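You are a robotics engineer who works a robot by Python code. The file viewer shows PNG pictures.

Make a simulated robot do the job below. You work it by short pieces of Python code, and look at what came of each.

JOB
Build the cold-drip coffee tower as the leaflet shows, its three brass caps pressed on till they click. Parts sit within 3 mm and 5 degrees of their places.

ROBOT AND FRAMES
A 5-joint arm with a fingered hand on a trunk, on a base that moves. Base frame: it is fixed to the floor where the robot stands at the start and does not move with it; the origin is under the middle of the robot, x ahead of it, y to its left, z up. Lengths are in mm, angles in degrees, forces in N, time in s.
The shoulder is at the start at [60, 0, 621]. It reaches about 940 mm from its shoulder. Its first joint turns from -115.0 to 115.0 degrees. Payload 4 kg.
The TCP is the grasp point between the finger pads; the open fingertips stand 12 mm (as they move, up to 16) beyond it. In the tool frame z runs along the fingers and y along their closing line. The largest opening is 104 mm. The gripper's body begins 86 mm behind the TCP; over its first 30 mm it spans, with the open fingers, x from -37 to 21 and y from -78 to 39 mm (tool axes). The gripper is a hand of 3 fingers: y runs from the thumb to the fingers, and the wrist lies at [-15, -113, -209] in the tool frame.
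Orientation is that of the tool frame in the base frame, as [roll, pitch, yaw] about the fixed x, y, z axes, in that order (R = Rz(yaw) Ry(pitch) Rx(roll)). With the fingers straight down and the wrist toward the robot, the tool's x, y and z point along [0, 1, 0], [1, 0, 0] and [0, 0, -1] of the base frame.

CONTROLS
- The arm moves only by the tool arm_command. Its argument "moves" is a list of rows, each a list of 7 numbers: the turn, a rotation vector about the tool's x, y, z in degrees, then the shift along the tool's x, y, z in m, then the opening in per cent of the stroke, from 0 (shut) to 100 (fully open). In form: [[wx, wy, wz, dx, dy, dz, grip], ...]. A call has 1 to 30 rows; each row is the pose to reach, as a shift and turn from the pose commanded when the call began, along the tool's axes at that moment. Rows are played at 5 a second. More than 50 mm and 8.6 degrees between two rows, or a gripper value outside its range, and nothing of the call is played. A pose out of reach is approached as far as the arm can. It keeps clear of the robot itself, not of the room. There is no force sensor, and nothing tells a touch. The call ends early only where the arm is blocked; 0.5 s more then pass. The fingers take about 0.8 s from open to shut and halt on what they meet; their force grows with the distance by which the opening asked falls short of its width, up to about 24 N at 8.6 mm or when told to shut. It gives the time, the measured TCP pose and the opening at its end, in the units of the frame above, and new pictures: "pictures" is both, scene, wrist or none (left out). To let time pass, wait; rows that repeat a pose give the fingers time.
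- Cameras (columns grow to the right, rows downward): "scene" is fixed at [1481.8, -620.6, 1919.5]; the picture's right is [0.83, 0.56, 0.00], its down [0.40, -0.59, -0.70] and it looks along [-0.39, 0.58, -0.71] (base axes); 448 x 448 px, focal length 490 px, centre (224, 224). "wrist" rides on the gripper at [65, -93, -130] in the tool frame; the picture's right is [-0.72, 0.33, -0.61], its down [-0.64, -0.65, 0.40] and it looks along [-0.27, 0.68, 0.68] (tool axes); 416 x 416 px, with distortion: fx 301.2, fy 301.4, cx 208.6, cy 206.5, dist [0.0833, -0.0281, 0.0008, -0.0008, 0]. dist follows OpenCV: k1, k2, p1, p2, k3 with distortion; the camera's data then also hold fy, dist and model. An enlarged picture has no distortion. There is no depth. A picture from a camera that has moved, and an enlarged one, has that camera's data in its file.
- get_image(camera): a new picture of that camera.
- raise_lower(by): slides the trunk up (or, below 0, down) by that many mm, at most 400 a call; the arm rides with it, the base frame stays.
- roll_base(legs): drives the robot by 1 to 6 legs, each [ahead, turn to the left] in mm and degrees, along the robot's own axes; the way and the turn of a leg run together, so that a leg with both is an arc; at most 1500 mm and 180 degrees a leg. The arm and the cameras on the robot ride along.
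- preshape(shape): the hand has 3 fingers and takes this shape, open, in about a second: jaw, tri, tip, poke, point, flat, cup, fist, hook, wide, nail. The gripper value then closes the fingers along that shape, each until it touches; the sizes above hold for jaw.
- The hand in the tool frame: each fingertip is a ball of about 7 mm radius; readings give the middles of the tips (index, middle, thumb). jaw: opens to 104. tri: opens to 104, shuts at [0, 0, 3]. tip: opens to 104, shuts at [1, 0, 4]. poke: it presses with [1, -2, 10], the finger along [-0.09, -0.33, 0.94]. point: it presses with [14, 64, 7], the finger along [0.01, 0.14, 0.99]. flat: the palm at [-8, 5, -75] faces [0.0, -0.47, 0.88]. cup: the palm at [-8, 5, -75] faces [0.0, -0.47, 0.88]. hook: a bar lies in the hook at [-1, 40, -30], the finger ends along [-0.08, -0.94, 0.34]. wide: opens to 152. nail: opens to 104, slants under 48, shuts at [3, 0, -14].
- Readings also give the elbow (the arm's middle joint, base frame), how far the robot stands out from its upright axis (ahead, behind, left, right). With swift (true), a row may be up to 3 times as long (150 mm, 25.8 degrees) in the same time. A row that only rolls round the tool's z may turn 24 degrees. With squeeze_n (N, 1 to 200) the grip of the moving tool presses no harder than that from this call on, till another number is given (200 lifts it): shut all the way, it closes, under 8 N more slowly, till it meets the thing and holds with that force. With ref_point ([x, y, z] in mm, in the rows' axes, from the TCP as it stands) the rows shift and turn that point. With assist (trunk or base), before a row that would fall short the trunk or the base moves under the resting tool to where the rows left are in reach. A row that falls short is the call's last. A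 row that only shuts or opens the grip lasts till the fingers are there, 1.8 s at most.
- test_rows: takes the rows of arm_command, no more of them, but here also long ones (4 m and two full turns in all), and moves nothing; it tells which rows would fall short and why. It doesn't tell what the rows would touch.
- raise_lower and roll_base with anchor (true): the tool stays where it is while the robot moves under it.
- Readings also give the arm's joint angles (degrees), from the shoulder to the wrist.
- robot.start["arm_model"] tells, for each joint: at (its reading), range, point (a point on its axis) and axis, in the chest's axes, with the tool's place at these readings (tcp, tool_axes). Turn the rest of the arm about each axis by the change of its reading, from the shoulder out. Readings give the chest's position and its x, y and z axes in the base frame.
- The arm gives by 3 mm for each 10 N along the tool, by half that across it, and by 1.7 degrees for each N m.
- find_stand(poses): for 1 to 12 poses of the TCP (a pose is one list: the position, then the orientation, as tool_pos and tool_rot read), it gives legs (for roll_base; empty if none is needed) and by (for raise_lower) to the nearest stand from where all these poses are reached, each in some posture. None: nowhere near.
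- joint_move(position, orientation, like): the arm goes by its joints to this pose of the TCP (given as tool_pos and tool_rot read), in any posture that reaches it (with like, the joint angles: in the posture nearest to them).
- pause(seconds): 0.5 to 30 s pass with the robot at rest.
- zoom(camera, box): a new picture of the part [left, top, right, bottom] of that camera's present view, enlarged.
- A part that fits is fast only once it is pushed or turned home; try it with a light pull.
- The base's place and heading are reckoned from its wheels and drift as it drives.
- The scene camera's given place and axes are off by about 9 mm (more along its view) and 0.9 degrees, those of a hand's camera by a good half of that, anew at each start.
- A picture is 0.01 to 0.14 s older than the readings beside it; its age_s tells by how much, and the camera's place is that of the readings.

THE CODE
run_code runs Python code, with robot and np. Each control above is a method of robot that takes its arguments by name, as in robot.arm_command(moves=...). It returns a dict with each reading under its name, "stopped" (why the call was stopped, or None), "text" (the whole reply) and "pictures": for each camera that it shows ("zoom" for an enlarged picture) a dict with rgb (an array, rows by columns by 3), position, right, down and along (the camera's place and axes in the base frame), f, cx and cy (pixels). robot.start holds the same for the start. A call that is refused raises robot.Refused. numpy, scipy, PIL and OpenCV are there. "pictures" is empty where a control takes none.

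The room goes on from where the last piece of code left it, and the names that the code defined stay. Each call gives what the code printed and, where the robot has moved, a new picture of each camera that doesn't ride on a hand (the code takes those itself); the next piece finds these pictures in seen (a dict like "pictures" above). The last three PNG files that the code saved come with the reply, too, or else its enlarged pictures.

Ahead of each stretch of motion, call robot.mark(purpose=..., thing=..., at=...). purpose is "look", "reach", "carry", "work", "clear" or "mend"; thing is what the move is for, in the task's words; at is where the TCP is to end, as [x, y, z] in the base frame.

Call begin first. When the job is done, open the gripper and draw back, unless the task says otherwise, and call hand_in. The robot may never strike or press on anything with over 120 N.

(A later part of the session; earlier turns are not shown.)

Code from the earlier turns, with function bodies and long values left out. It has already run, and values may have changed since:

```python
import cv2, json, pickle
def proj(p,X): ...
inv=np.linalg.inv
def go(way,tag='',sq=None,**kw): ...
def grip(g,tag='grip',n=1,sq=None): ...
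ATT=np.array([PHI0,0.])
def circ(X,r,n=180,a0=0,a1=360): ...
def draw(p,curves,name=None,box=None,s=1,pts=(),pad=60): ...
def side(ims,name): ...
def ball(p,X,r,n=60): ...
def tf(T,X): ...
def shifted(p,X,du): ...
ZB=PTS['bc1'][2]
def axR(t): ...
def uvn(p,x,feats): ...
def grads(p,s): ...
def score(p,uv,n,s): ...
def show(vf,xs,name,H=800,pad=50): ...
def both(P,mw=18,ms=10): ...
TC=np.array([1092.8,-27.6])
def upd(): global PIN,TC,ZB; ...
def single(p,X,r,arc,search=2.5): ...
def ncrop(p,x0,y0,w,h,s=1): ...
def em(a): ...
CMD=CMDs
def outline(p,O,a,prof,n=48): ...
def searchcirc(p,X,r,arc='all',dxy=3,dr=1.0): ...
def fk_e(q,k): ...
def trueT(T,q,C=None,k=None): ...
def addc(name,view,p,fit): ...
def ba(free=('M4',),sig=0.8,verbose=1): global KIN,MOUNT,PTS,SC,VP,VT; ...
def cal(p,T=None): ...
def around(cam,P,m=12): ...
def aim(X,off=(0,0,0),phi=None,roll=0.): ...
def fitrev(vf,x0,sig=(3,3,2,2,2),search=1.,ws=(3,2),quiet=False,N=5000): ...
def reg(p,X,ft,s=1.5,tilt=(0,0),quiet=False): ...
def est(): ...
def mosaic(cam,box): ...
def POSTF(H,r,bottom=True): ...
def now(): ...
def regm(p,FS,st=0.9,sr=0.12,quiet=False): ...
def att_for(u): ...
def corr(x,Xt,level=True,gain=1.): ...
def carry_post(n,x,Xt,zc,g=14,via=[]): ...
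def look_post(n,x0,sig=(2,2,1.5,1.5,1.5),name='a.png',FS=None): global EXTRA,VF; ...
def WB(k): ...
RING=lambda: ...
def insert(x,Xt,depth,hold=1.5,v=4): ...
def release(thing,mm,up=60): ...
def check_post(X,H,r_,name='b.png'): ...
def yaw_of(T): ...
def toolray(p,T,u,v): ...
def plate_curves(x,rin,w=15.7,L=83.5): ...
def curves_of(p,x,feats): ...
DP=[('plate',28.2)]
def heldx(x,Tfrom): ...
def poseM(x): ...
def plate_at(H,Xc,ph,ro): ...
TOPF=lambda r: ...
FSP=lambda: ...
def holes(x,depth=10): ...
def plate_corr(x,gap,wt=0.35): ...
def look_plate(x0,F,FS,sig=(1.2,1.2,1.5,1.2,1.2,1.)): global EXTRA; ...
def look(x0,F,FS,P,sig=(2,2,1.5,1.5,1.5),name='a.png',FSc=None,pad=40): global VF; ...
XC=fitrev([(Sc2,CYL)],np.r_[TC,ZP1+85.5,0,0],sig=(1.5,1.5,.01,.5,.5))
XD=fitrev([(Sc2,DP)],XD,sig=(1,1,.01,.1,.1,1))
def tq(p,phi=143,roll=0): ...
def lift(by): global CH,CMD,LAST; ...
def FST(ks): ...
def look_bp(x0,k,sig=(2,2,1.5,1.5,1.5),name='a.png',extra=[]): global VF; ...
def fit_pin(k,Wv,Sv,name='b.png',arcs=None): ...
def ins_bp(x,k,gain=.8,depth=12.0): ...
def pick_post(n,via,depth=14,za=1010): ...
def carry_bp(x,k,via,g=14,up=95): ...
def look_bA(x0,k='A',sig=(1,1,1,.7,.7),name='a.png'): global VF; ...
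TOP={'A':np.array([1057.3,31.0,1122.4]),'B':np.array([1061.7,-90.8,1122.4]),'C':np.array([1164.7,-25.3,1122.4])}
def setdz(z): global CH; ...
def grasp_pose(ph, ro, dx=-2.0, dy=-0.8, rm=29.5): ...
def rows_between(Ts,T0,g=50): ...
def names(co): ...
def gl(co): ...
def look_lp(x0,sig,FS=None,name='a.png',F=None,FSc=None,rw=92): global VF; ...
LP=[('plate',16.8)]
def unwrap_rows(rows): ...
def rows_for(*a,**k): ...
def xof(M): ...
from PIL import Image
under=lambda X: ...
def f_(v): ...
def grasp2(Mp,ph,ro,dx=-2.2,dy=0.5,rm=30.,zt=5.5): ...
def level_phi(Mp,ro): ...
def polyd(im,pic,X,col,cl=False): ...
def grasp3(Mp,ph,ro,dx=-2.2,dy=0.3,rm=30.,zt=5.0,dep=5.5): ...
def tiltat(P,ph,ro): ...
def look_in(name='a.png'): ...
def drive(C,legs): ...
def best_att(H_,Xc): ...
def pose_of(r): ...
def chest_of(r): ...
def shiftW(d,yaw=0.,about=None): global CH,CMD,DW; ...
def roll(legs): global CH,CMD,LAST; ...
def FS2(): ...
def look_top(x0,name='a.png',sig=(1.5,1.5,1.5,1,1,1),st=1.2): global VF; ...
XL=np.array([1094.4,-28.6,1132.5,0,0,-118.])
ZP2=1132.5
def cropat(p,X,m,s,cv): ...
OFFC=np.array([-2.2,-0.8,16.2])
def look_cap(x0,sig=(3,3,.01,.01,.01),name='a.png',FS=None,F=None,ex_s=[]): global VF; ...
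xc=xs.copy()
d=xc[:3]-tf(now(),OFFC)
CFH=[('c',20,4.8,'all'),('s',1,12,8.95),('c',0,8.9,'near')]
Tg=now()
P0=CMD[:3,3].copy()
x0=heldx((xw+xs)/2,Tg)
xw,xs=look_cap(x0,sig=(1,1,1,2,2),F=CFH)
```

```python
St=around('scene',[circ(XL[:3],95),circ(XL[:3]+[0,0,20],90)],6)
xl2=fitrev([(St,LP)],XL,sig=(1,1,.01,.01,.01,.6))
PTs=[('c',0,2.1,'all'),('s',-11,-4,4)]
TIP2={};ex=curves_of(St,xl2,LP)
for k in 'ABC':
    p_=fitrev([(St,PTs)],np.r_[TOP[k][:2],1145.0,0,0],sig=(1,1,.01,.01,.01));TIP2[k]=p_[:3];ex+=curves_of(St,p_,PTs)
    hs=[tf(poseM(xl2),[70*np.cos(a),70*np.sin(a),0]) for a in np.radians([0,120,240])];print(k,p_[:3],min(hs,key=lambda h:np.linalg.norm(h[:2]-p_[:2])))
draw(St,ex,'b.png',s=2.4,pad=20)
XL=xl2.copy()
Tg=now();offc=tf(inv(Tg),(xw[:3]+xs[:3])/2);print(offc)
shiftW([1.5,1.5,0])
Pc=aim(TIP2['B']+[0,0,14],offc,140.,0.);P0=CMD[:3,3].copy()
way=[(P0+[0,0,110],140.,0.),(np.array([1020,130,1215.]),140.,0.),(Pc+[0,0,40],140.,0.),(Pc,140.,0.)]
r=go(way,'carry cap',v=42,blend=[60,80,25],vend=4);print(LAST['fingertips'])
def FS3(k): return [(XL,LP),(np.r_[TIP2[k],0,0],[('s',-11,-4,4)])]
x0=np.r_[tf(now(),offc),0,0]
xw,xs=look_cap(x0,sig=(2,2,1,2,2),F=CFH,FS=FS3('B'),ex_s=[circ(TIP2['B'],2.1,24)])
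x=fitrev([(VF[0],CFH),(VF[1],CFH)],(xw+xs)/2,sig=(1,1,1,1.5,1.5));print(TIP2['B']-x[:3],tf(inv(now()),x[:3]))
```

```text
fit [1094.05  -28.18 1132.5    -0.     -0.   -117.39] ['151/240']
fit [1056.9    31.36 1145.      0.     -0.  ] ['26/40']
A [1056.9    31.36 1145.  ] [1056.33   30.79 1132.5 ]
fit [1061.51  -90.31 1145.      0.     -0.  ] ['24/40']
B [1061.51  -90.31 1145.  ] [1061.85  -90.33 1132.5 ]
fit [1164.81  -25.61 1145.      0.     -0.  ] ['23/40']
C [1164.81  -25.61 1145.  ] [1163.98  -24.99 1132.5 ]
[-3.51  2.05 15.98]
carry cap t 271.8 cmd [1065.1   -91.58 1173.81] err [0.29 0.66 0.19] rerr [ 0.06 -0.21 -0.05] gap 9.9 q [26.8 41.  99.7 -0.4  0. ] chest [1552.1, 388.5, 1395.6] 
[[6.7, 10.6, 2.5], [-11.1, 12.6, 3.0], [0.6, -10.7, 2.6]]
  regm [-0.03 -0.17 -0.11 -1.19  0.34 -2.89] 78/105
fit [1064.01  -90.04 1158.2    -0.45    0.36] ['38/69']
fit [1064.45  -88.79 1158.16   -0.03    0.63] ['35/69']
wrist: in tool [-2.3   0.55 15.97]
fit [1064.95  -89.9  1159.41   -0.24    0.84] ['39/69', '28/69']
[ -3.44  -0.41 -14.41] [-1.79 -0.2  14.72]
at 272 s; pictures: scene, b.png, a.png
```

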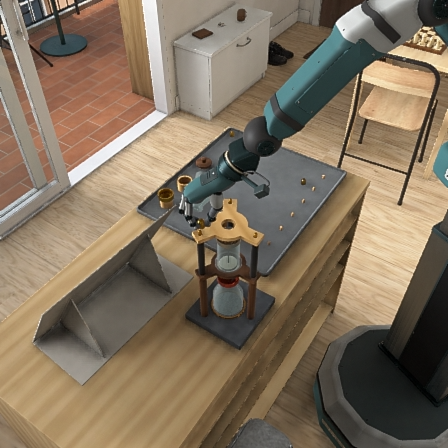

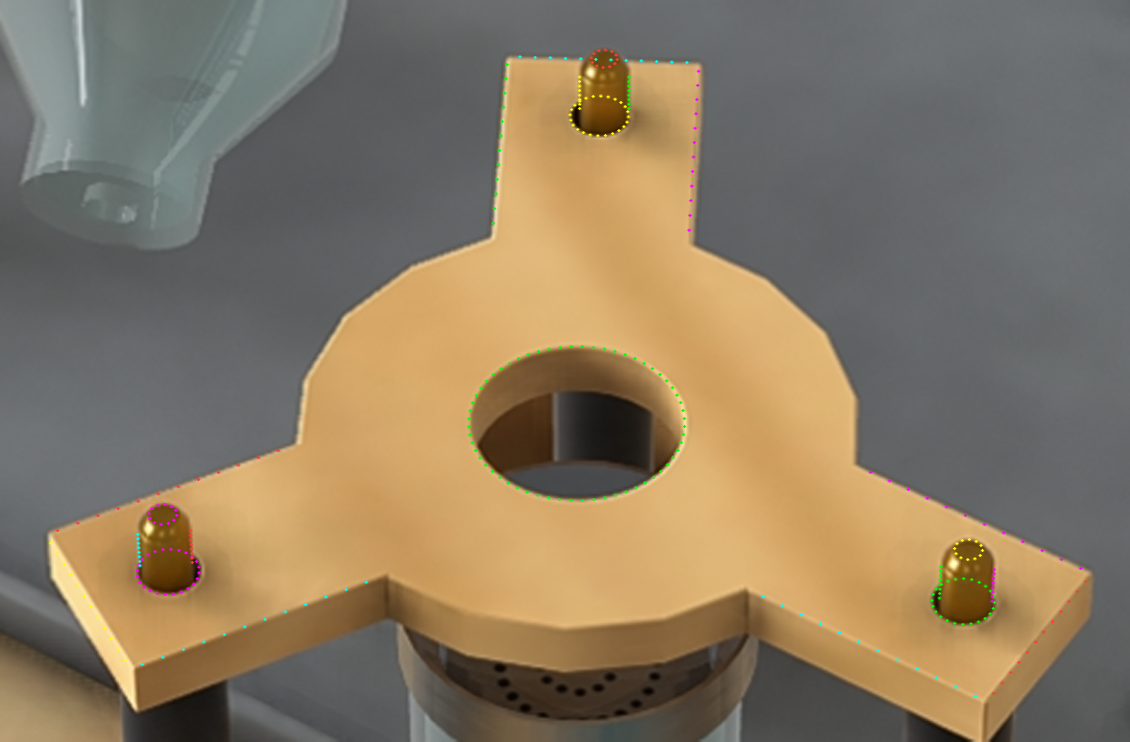

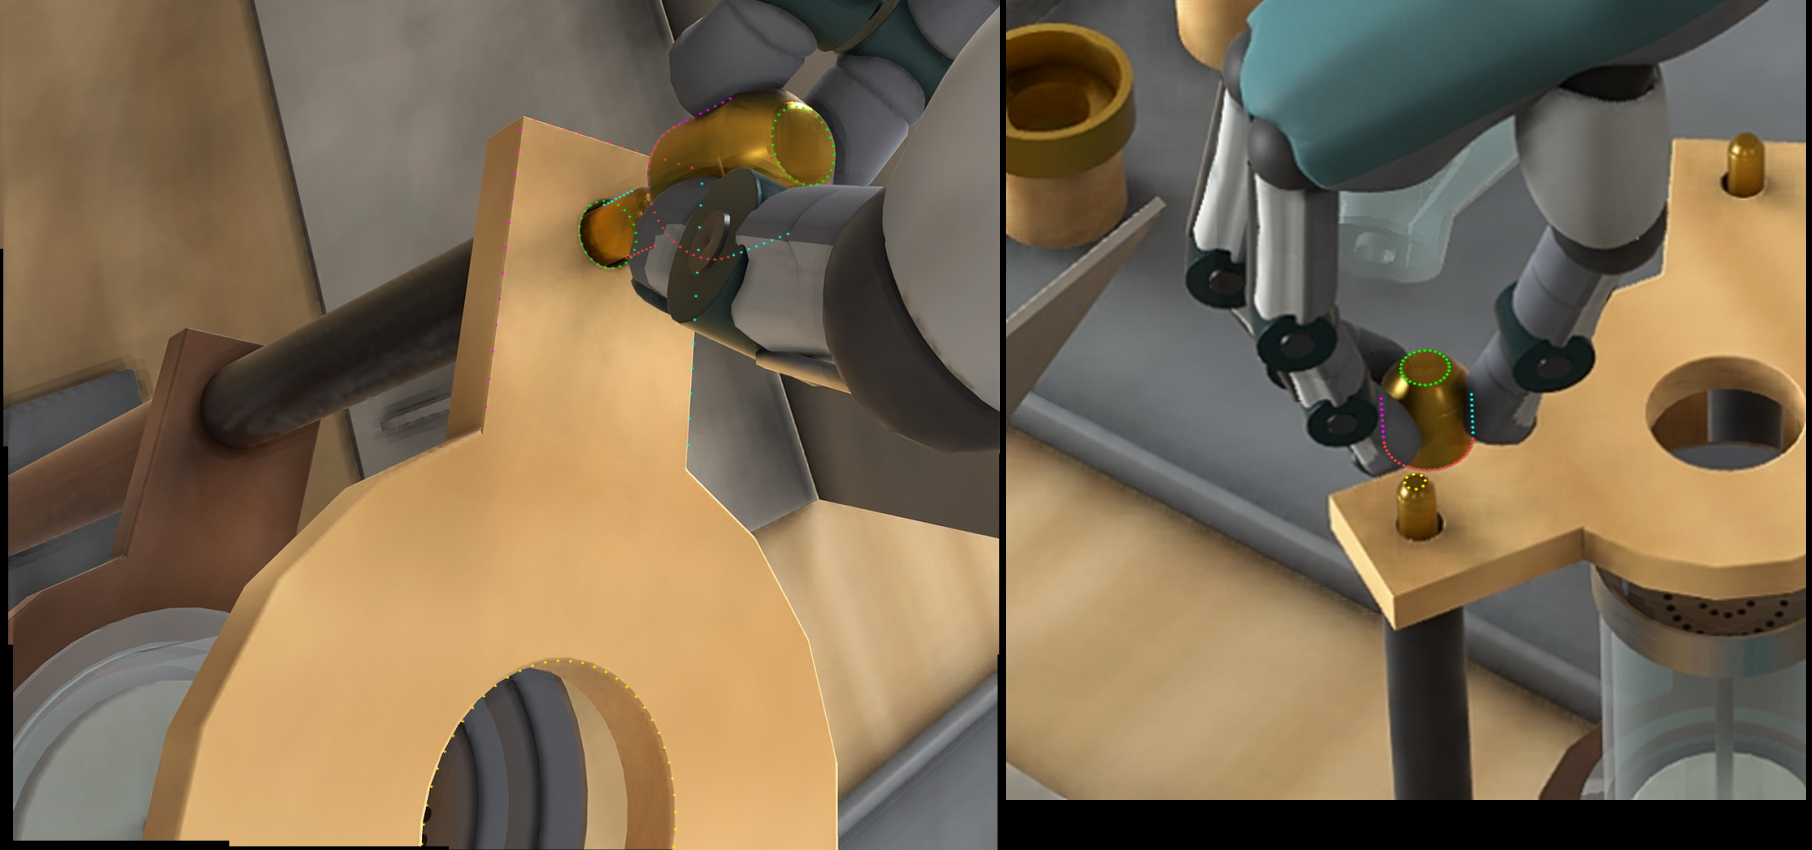

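```python
def look_cap2(x0,k,sig=(1.5,1.5,1.5,1.5,1.5),name='a.png'):
    global VF
    Sv=around('scene',[circ(x0[:3]-[0,0,30],32),circ(x0[:3]+[0,0,35],32)],6);Wr=around('wrist',[circ(x0[:3]-[0,0,10],26),circ(x0[:3]+[0,0,25],22),circ(XL[:3],45),circ(np.r_[TIP2[k][:2],ZP2],26)],8)
    FS=FS3(k);Wr=regm(Wr,FS,st=1.3)
    x=fitrev([(Wr,CFH),(Sv,CFH)],x0,sig=sig);print('in tool',tf(inv(now()),x[:3]),'to tip',TIP2[k]-x[:3],'gap to plate',x[2]-ZP2)
    ex=[c for xx,ft in FS for c in curves_of(Wr,np.array(xx,float),ft)]
    a=draw(Wr,curves_of(Wr,x,CFH)+ex,pad=60);s=min(1000/a.shape[1],900/a.shape[0],1.6)
    b=draw(Sv,curves_of(Sv,x,CFH)+[circ(TIP2[k],2.1,24)],box=[0,0,9999,9999],s=min(800/Sv['rgb'].shape[1],900/Sv['rgb'].shape[0]))
    side([cv2.resize(a,None,fx=s,fy=s,interpolation=cv2.INTER_AREA),b],name);VF=(Wr,Sv);return x
T1=now();P0=CMD[:3,3].copy();d=TIP2['B']+[0,0,4]-x[:3]
r=go([(P0+d,*ATT)],'correct',v=6,vend=3)
x=look_cap2(heldx(x,T1),'B')
```

```text
correct t 272.5 cmd [1061.66  -91.99 1163.4 ] err [ 0.44  0.44 -1.4 ] rerr [ 0.06 -0.21  0.12] gap 10.2 q [26.9 42.7 98.7 -1.2 -0.1] chest [1551.9, 388.5, 1395.6] 
  regm [-0.01 -0.14 -0.15 -1.5   0.59 -3.36] 68/103
fit [1061.54  -91.12 1148.55    0.11    1.8 ] ['39/69', '22/69']
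in tool [-1.59 -0.26 14.62] to tip [-0.03  0.81 -3.55] gap to plate 16.049266815239662
at 273 s; pictures: scene, a.png
```

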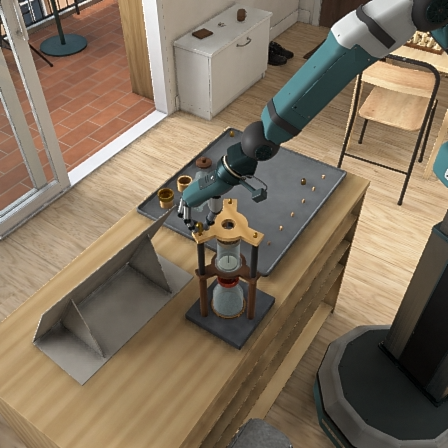

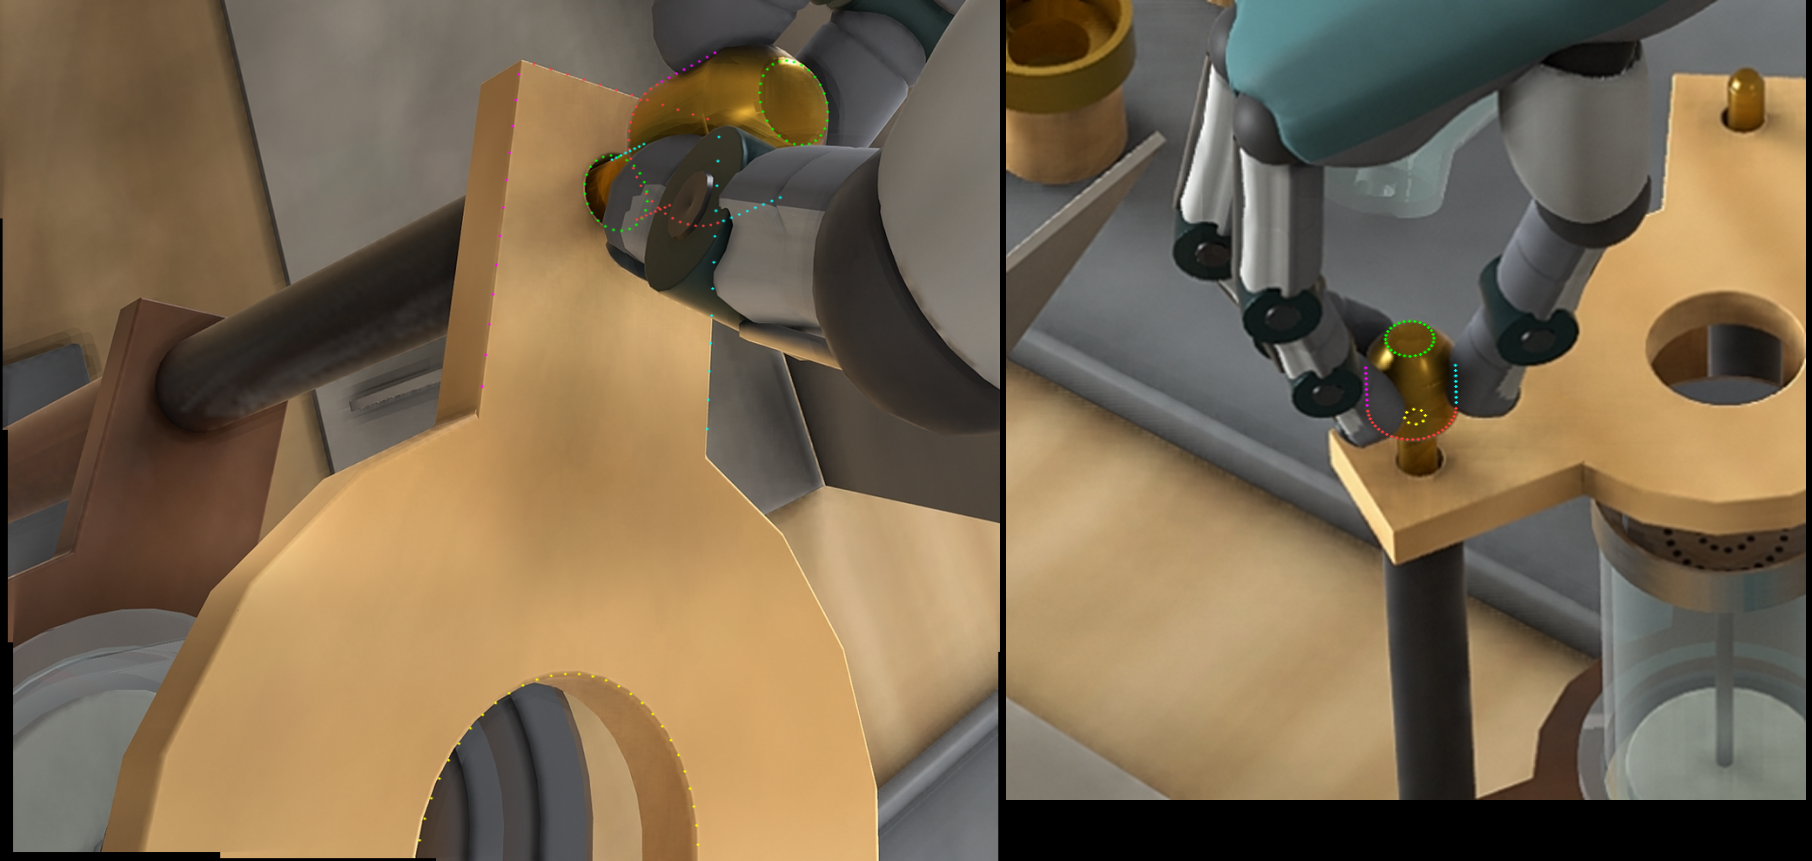

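```python
T1=now();P0=CMD[:3,3].copy()
r=go([(P0+[0.1,0.7,-1.8],*ATT),(P0+[0.1,0.7,-15.5],*ATT)],'insert',v=3.5,blend=.5,vend=3,acc=3);print(LAST['fingertips'])
x=look_cap2(heldx(x,T1),'B',sig=(1.5,1.5,2.5,1.5,1.5))
```

```text
insert t 273.8 cmd [1061.76  -91.29 1147.9 ] err [-0.17  0.04  1.3 ] rerr [ 0.14 -0.15  0.16] gap 10.2 q [27.  44.4 98.6 -2.8 -0.1] chest [1551.9, 388.5, 1395.6] 
[[7.8, 11.0, 4.1], [-10.1, 11.0, 3.3], [0.8, -11.0, 1.6]]
  regm [-0.04 -0.08 -0.03 -1.6   0.9  -3.18] 48/103
fit [1061.01  -90.19 1133.85    0.09    1.24] ['31/69', '30/69']
in tool [-1.85 -0.2  15.19] to tip [ 0.5  -0.12 11.15] gap to plate 1.349199414454688
at 274 s; pictures: scene, a.png
```

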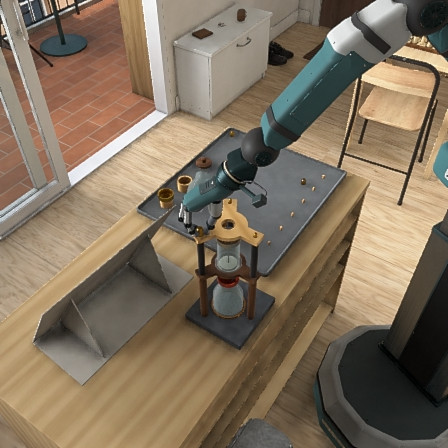

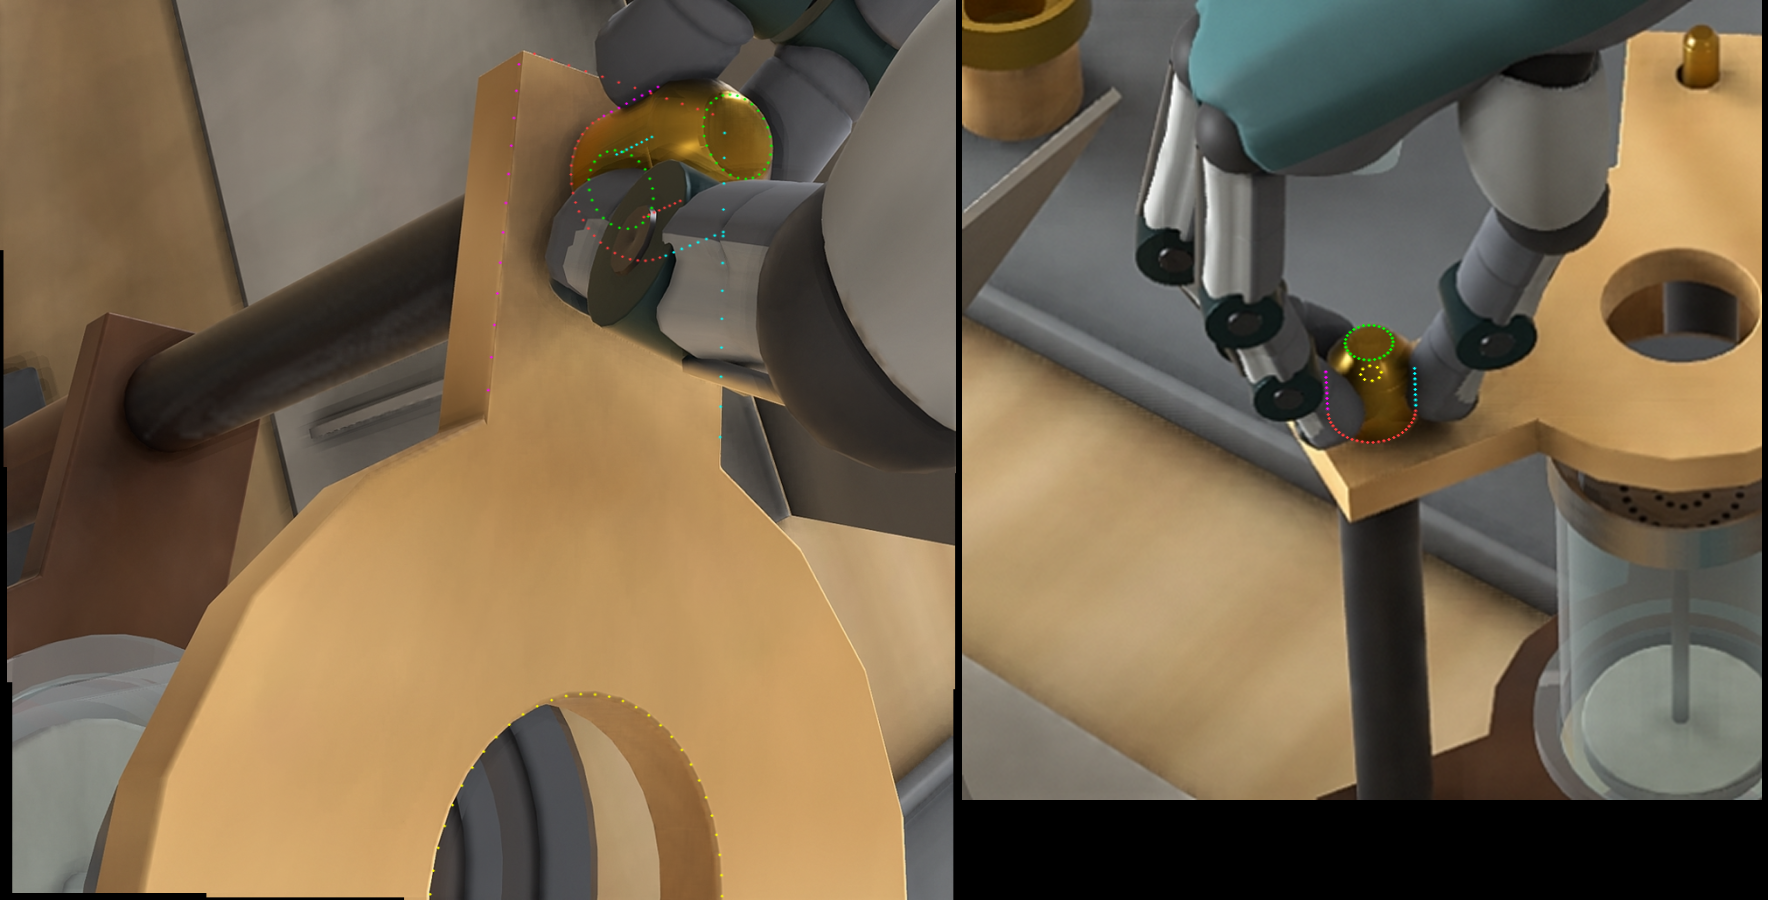

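```python
def captop(name=None,X=None):
    """height of the cap from the scene picture alone, its axis taken as on the pin"""
    Sv=around('scene',[circ(X-[0,0,12],16),circ(X+[0,0,24],16)],5)
    y=fitrev([(Sv,[('c',20,4.8,'all')])],np.r_[X,0,0],sig=(.01,.01,1.5,.01,.01),quiet=True)
    y2=fitrev([(Sv,[('c',20,4.8,'all')])],y,sig=(.5,.5,.01,.01,.01),quiet=True)
    u=np.ravel(proj(Sv,y2[:3]+[0,0,20]));return y[2]-ZP2,Sv,y2
XB2=np.r_[TIP2['B'][:2],ZP2+1]
g0,S0_,y0=captop(X=XB2);print('gap',g0,y0)
robot.mark(purpose='work',thing='brass cap',at=list(CMD[:3,3]-[0,0,2]))
P0=CMD[:3,3].copy();ZN=P0[2]
r=go([(P0+[0,0,-5.5],*ATT)],'press',v=2.5,vend=2,acc=3,sq=24);print(LAST['fingertips'])
g1,S1_,y1=captop(X=XB2);print('gap',g1,y1)
x=look_cap2(x,'B',sig=(1.5,1.5,1.5,1.5,1.5))
side([draw(S0_,curves_of(S0_,y0,CFH),box=[0,0,9999,9999],s=4),draw(S1_,curves_of(S1_,y1,CFH),box=[0,0,9999,9999],s=4)],'b.png')
```

```text
gap 1.2688638213803642 [1061.59  -90.2  1133.77   -0.      0.  ]
press t 274.5 cmd [1061.76  -91.29 1142.4 ] err [-1.07  0.33  4.1 ] rerr [0.02 0.15 0.26] gap 10.1 q [27.  44.7 98.5 -3.3 -0.2] chest [1552.7, 389.8, 1394.9] 
[[6.0, 11.3, 2.7], [-10.1, 11.0, 3.3], [0.8, -11.0, 1.6]]
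gap 0.7134913959976075 [1061.51  -90.34 1133.21    0.      0.  ]
  regm [-0.04 -0.11 -0.09 -1.72  1.06 -3.42] 50/102
fit [1060.79  -90.4  1133.09   -0.07    1.58] ['41/69', '34/69']
in tool [-1.49 -0.87 13.86] to tip [ 0.72  0.09 11.91] gap to plate 0.5855465984263901
at 275 s; pictures: scene, a.png
```

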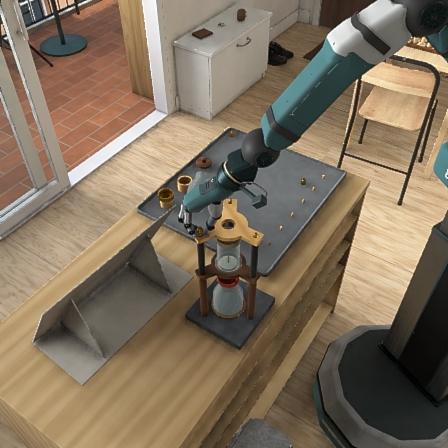

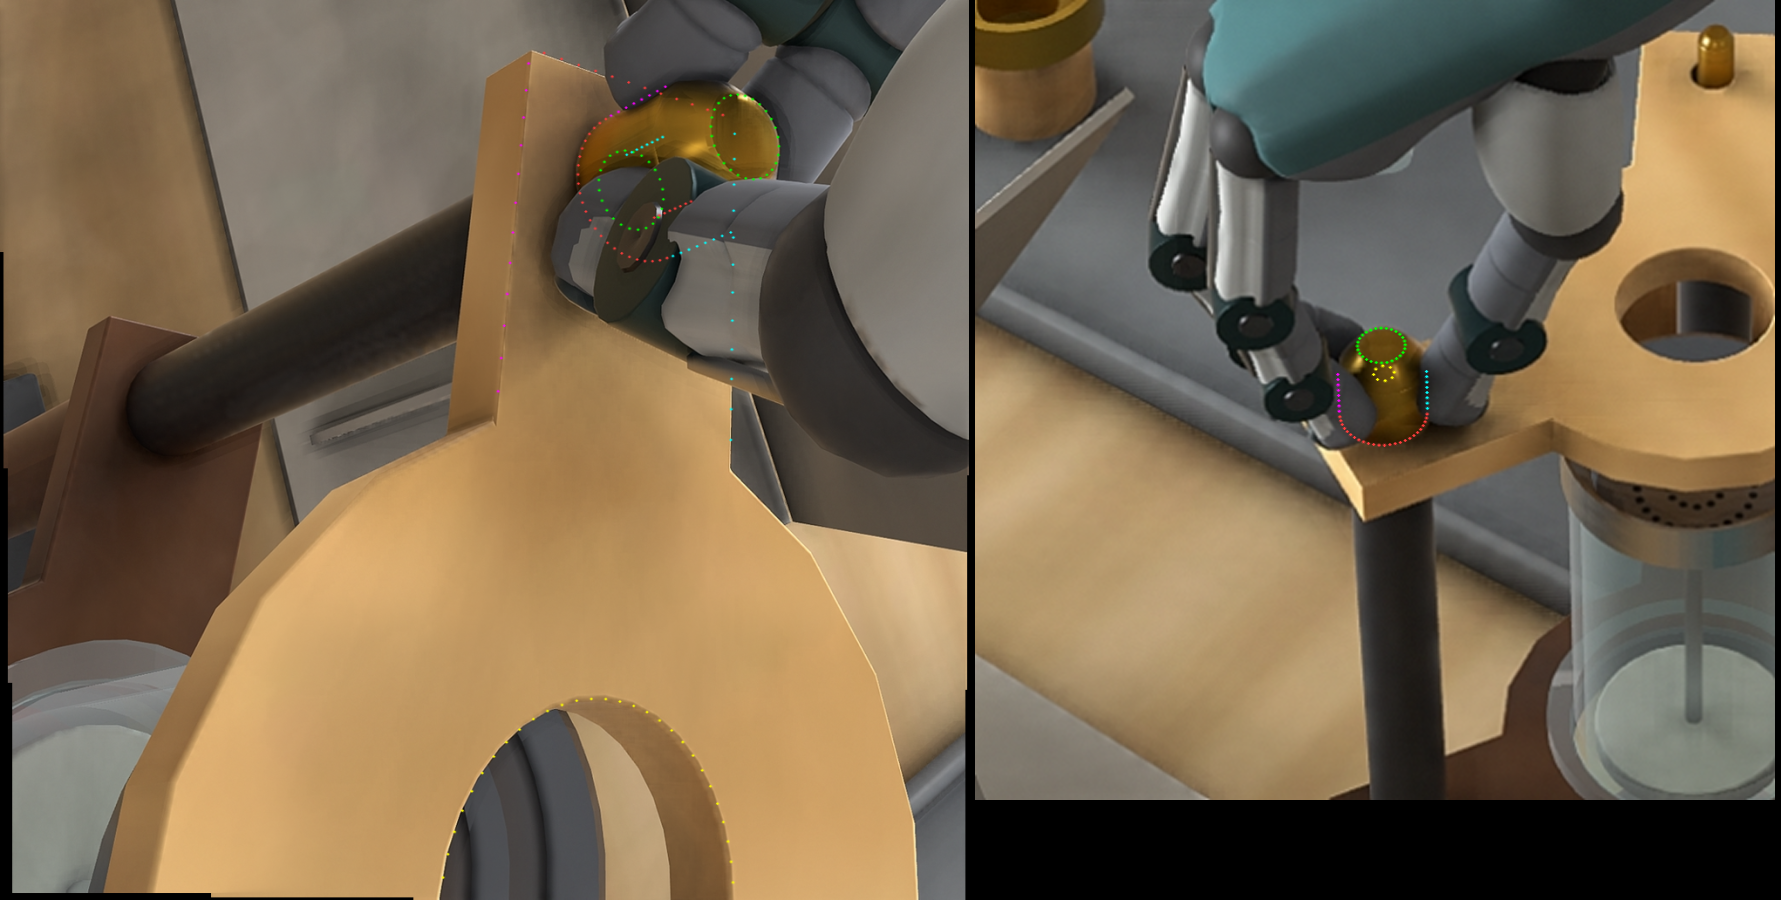

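```python
def snap(k):
    return around('scene',[circ(np.r_[TIP2[k][:2],ZP2-35],26),circ(np.r_[TIP2[k][:2],ZP2+32],22)],4)
Sa=snap('B')
r=go([(np.r_[CMD[:2,3],1151.8],*ATT)],'pull',v=3,vend=2,acc=3);print(LAST['fingertips'])
Sb=snap('B')
g2,_,y2=captop(X=XB2+[0,0,1]);print('gap',g2,y2)
cv_=lambda S_:curves_of(S_,XL,LP)+curves_of(S_,np.r_[TIP2['B'][:2],ZP2+.7,0,0],CFH)
side([draw(Sa,cv_(Sa),box=[0,0,9999,9999],s=3.4),draw(Sb,cv_(Sb),box=[0,0,9999,9999],s=3.4)],'a.png')
```

```text
pull t 275.6 cmd [1061.76  -91.29 1151.8 ] err [-1.18  1.53 -0.9 ] rerr [ 0.15 -0.01  0.26] gap 10.0 q [27.  44.  98.7 -2.5 -0.2] chest [1551.7, 389.5, 1396.1] 
[[6.0, 11.3, 2.7], [-11.1, 12.0, 2.8], [0.8, -11.0, 1.6]]
gap 5.029623255222077 [1061.56  -89.81 1137.53   -0.      0.  ]
at 276 s; pictures: scene
```

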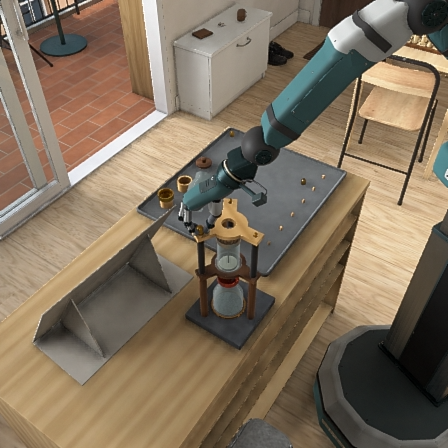

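```python
print(Sa['rgb'].shape,Sb['rgb'].shape)
def fit_h(im,h=900): 
    s=h/im.shape[0];return cv2.resize(im,None,fx=s,fy=s,interpolation=cv2.INTER_CUBIC)
a=fit_h(draw(Sa,cv_(Sa),box=[0,0,9999,9999],s=2));b=fit_h(draw(Sb,cv_(Sb),box=[0,0,9999,9999],s=2));print(a.shape,b.shape)
side([a,b],'a.png')
```

```text
(444, 444, 3) (444, 444, 3)
(900, 900, 3) (900, 900, 3)
at 276 s; pictures: a.png
```

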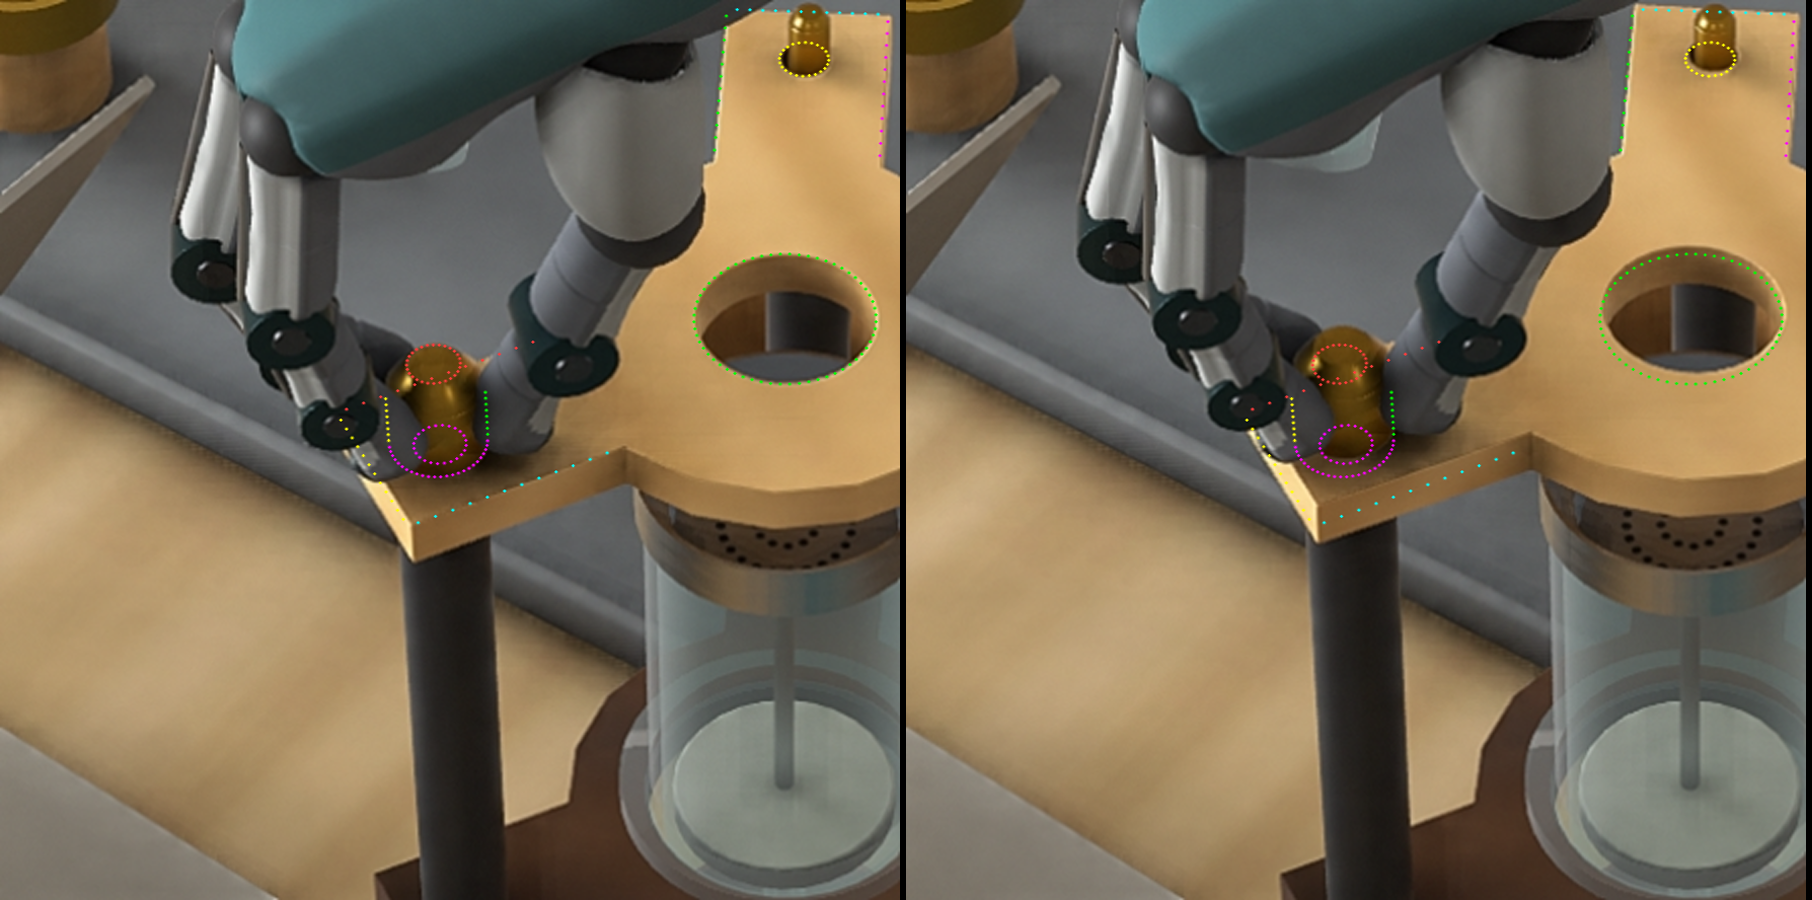

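```python
r=go([(np.r_[CMD[:2,3],1146.3],*ATT)],'back',v=3,vend=2,acc=3)
release('brass cap',36,up=50)
Sc_=snap('B')
g3,_,y3=captop(X=XB2);print('gap',g3,y3)
xw,xs=look_cap(np.r_[TIP2['B'][:2],ZP2+.5,0,0],sig=(1,1,.7,1,1),F=CFH,FS=FS3('B'))
Image.fromarray(fit_h(draw(Sc_,cv_(Sc_),box=[0,0,9999,9999],s=2))).save('b.png')
```

```text
back t 276.5 cmd [1061.76  -91.29 1146.3 ] err [-0.77  0.83  1.  ] rerr [ 0.15 -0.01  0.26] gap 9.9 q [27.  44.5 98.6 -3.1 -0.2] chest [1551.9, 389.6, 1396.2] 
open t 278.0 cmd [1061.76  -91.29 1146.3 ] err [-1.28  1.43  1.5 ] rerr [ 0.28 -0.16  0.06] gap 41.6 q [27.  44.5 98.4 -2.6 -0.1] chest [1552.0, 389.7, 1396.2] 
tips [[6.4, 24.8, 2.8], [-11.2, 25.2, 4.6], [0.8, -30.9, 2.0]]
gap 0.6314317927080992 [1061.44  -90.34 1133.13    0.     -0.  ]
  regm [-0.01 -0.06  0.02 -1.15  0.2  -0.24] 30/103
fit [1060.51  -85.58 1133.22   -0.43   -0.03] ['17/69']
fit [1062.92  -88.66 1133.16   -0.11    0.18] ['18/69']
wrist: in tool [-5.06 -2.95 14.75]
at 279 s; pictures: scene, a.png, b.png
```

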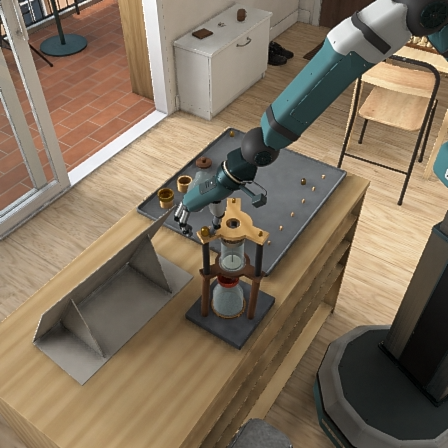

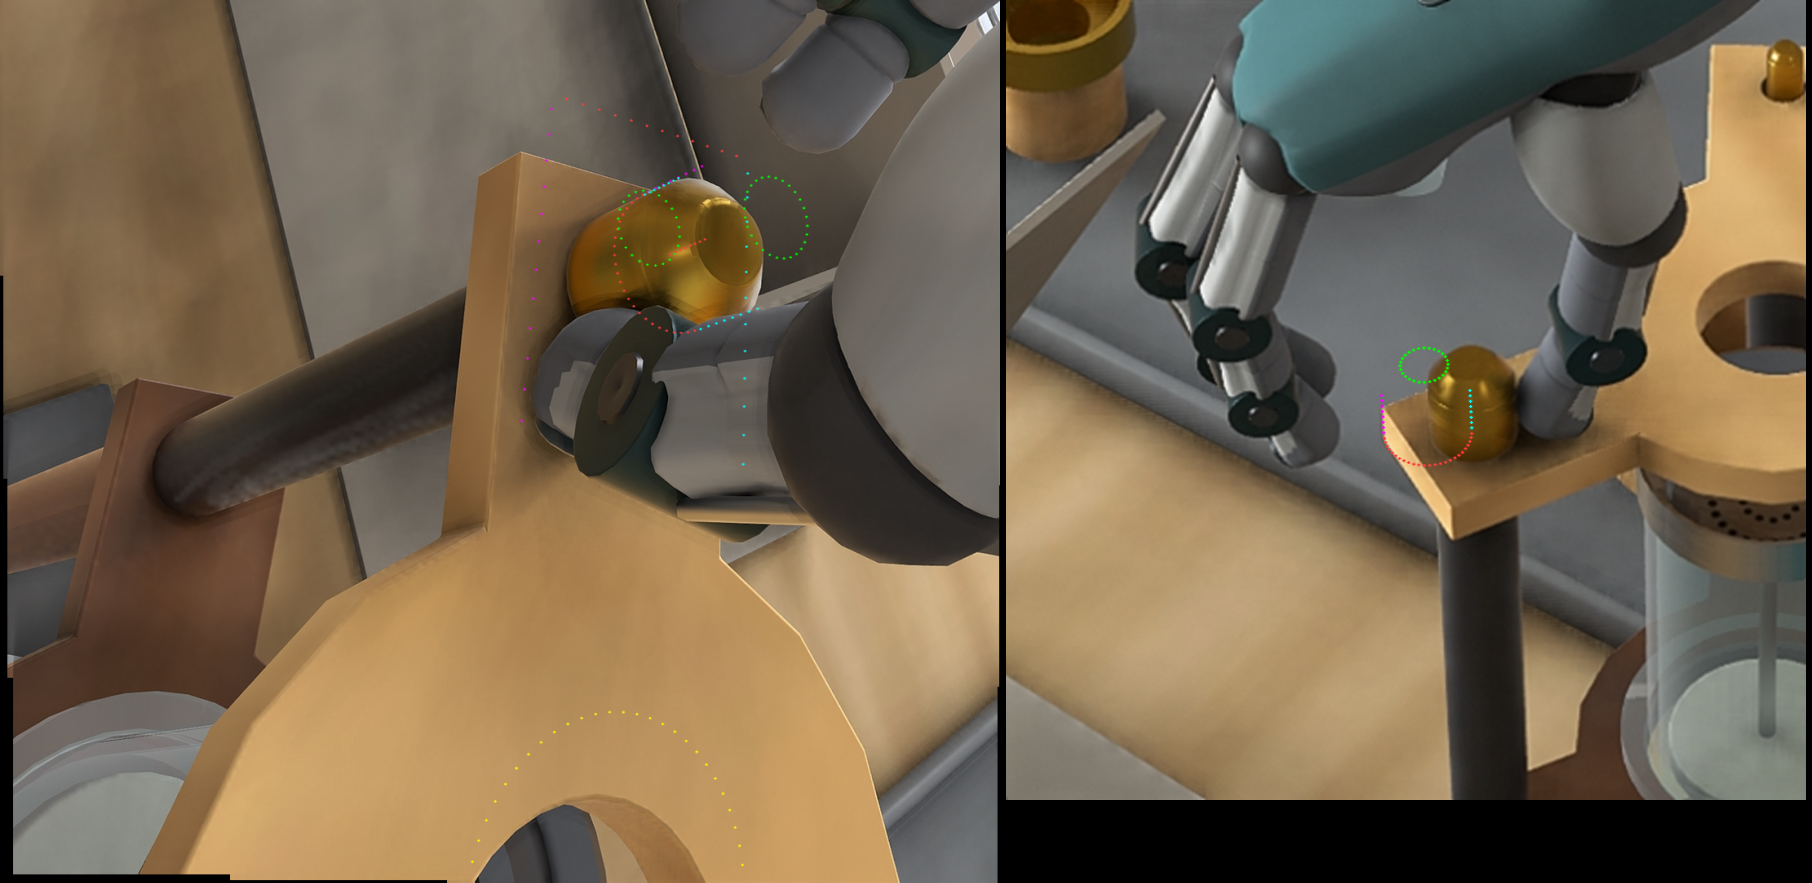

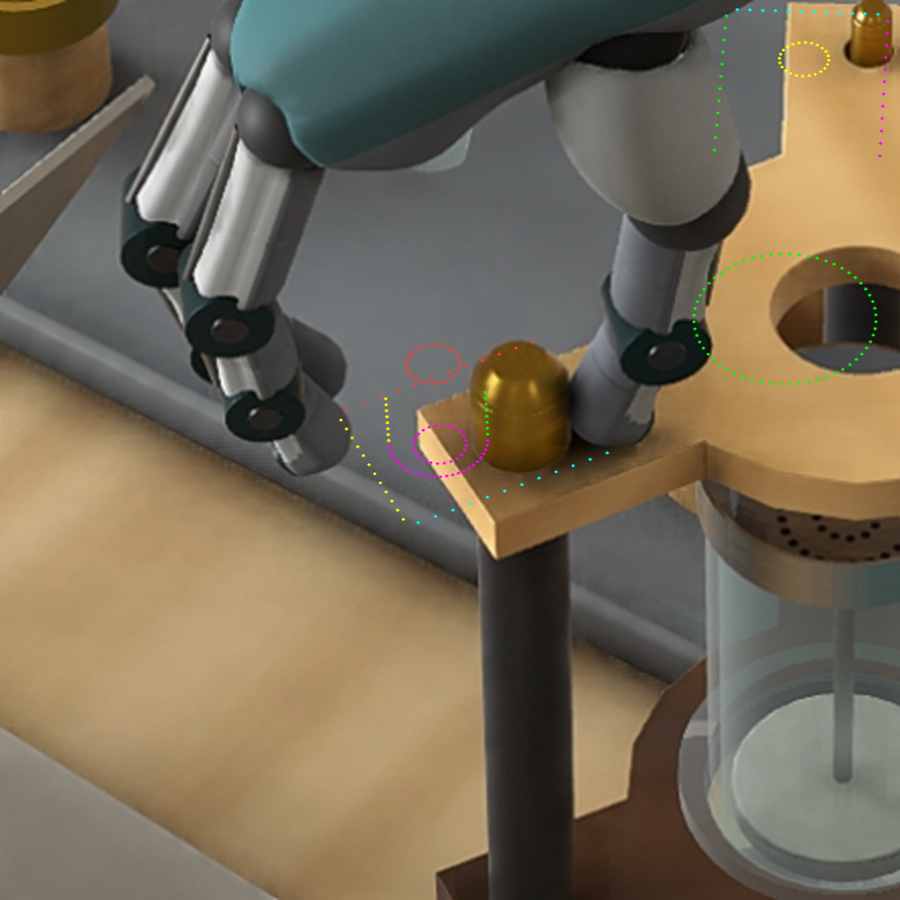

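```python
St=around('scene',[circ(np.r_[TC[:2],810],130),circ(XL[:3]+[0,0,30],110)],6)
xl3=fitrev([(St,LP)],XL+[12,9,0,0,0,0],sig=(3,3,.3,.5,.5,2.5));print('light',xl3-XL)
xd3=fitrev([(St,DP)],np.array(XD)+[8,6,0,0,0,0],sig=(3,3,.3,.5,.5,2.5));print('dark',xd3-XD)
ex=curves_of(St,xl3,LP)+curves_of(St,xd3,DP)+[c_ for xx,ft in FSP()[2:] for c_ in curves_of(St,np.array(xx,float),ft)]+[circ(np.r_[PIN[k][:2],ZB],10,30) for k in 'BC']
Image.fromarray(fit_h(draw(St,ex,pad=60),1300)).save('a.png')
print(LAST['text'])
```

```text
fit [1101.05  -20.   1132.49    0.09   -0.26 -116.14] ['144/240']
light [ 7.    8.18 -0.01  0.09 -0.25  1.25]
fit [1100.53  -20.58  997.78   -0.49   -0.05  123.11] ['85/240']
dark [ 6.73  7.33 -0.02 -0.46  0.05  1.59]
time_s: 278.0
tool_pos: [1053.3, -82.2, 1147.7]
tool_rot: [177.3, 0.1, -50.1]
finger_gap: 41.6
shape: jaw
fingertips: [[6.4, 24.8, 2.8], [-11.2, 25.2, 4.6], [0.8, -30.9, 2.0]]
joint angles: [27.0, 44.5, 0.0, 98.4, 0.0, -2.6, -0.1]
elbow: [1325.8, 161.7, 1611.0]
joints allow a turn about the tool's z of: [0.0, 0.0]
trunk travel left (down, up): [-909.0, 81.0]
robot x, y, heading: [1554.1, 389.8, -112.9]
stands out: [682.0, 286.0, 326.0, 326.0]
chest position: [1552.0, 389.7, 1396.2]
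chest axes: [[-0.3918, -0.9201, 0.0003], [0.9201, -0.3918, -0.0001], [0.0002, 0.0002, 1.0]]
at 279 s; pictures: a.png
```

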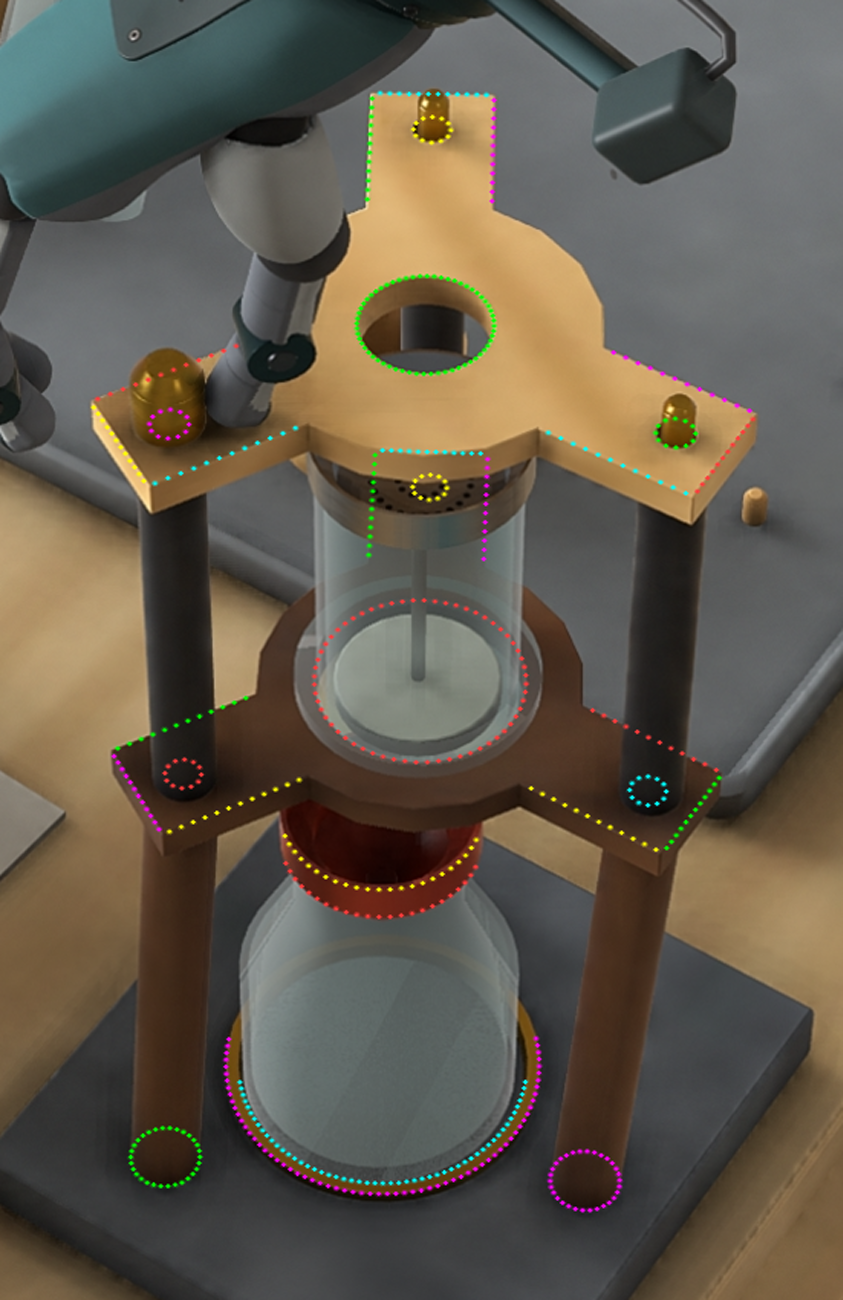

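```python
P0=CMD[:3,3].copy();u_=np.array([-8.4,-7.5,0])/11.26
robot.mark(purpose='mend',thing='tower posts',at=list(P0+u_*8.5+[0,0,8]))
r=go([(P0+u_*7.5,*ATT),(P0+u_*8.5+[0,0,4],*ATT),(P0+u_*8.5+[0,0,8],*ATT)],'ease',v=1.6,blend=[1,1],vend=1.5,acc=1);print(LAST['fingertips'])
def tower(name='a.png',h=1200):
    St=around('scene',[circ(np.r_[TC[:2],810],130),circ(XL[:3]+[0,0,30],110)],6)
    a=fitrev([(St,LP)],XL,sig=(2,2,.01,.3,.3,1.2));b=fitrev([(St,DP)],np.array(XD),sig=(2,2,.01,.3,.3,1.2))
    c=fitrev([(St,[('c',-85.5,33,(-70,70)),('s',-75,-30,27)])],np.r_[XC[:3],0,0],sig=(1.5,1.5,.01,.3,.3))
    print('light off centre',a[:2]-TC,a[5]%120,'dark',b[:2]-TC,b[5]%120,'cyl',c[:2]-TC)
    ex=curves_of(St,a,LP)+curves_of(St,b,DP)+curves_of(St,c,[('c',-85.5,33,(-70,70)),('s',-75,-30,27)])+[c_ for xx,ft in FSP()[2:] for c_ in curves_of(St,np.array(xx,float),ft)]+[circ(np.r_[PIN[k][:2],ZB],10,30) for k in 'BC']
    Image.fromarray(fit_h(draw(St,ex,pad=60),h)).save(name);return a,b,c
xl3,xd3,xc3=tower()
```

```text
ease t 281.1 cmd [1055.42  -96.95 1154.3 ] err [-0.98  0.64 -1.2 ] rerr [ 0.22 -0.08  0.04] gap 36.3 q [27.  44.8 96.5 -1.1 -0.2] chest [1551.8, 389.4, 1396.2] 
[[6.4, 24.8, 2.8], [-11.2, 25.2, 4.6], [0.2, -25.2, 3.1]]
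fit [1094.04  -28.1  1132.5     0.02   -0.17 -117.5 ] ['126/240']
fit [1098.46  -28.81  997.8     0.19   -0.08  121.82] ['52/240']
fit [1093.64  -28.66 1083.3    -0.03    0.03] ['106/106']
light off centre [0.84 0.07] 2.5024297285950894 dark [ 5.25 -0.64] 1.820350571755128 cyl [ 0.43 -0.49]
at 281 s; pictures: scene, a.png
```

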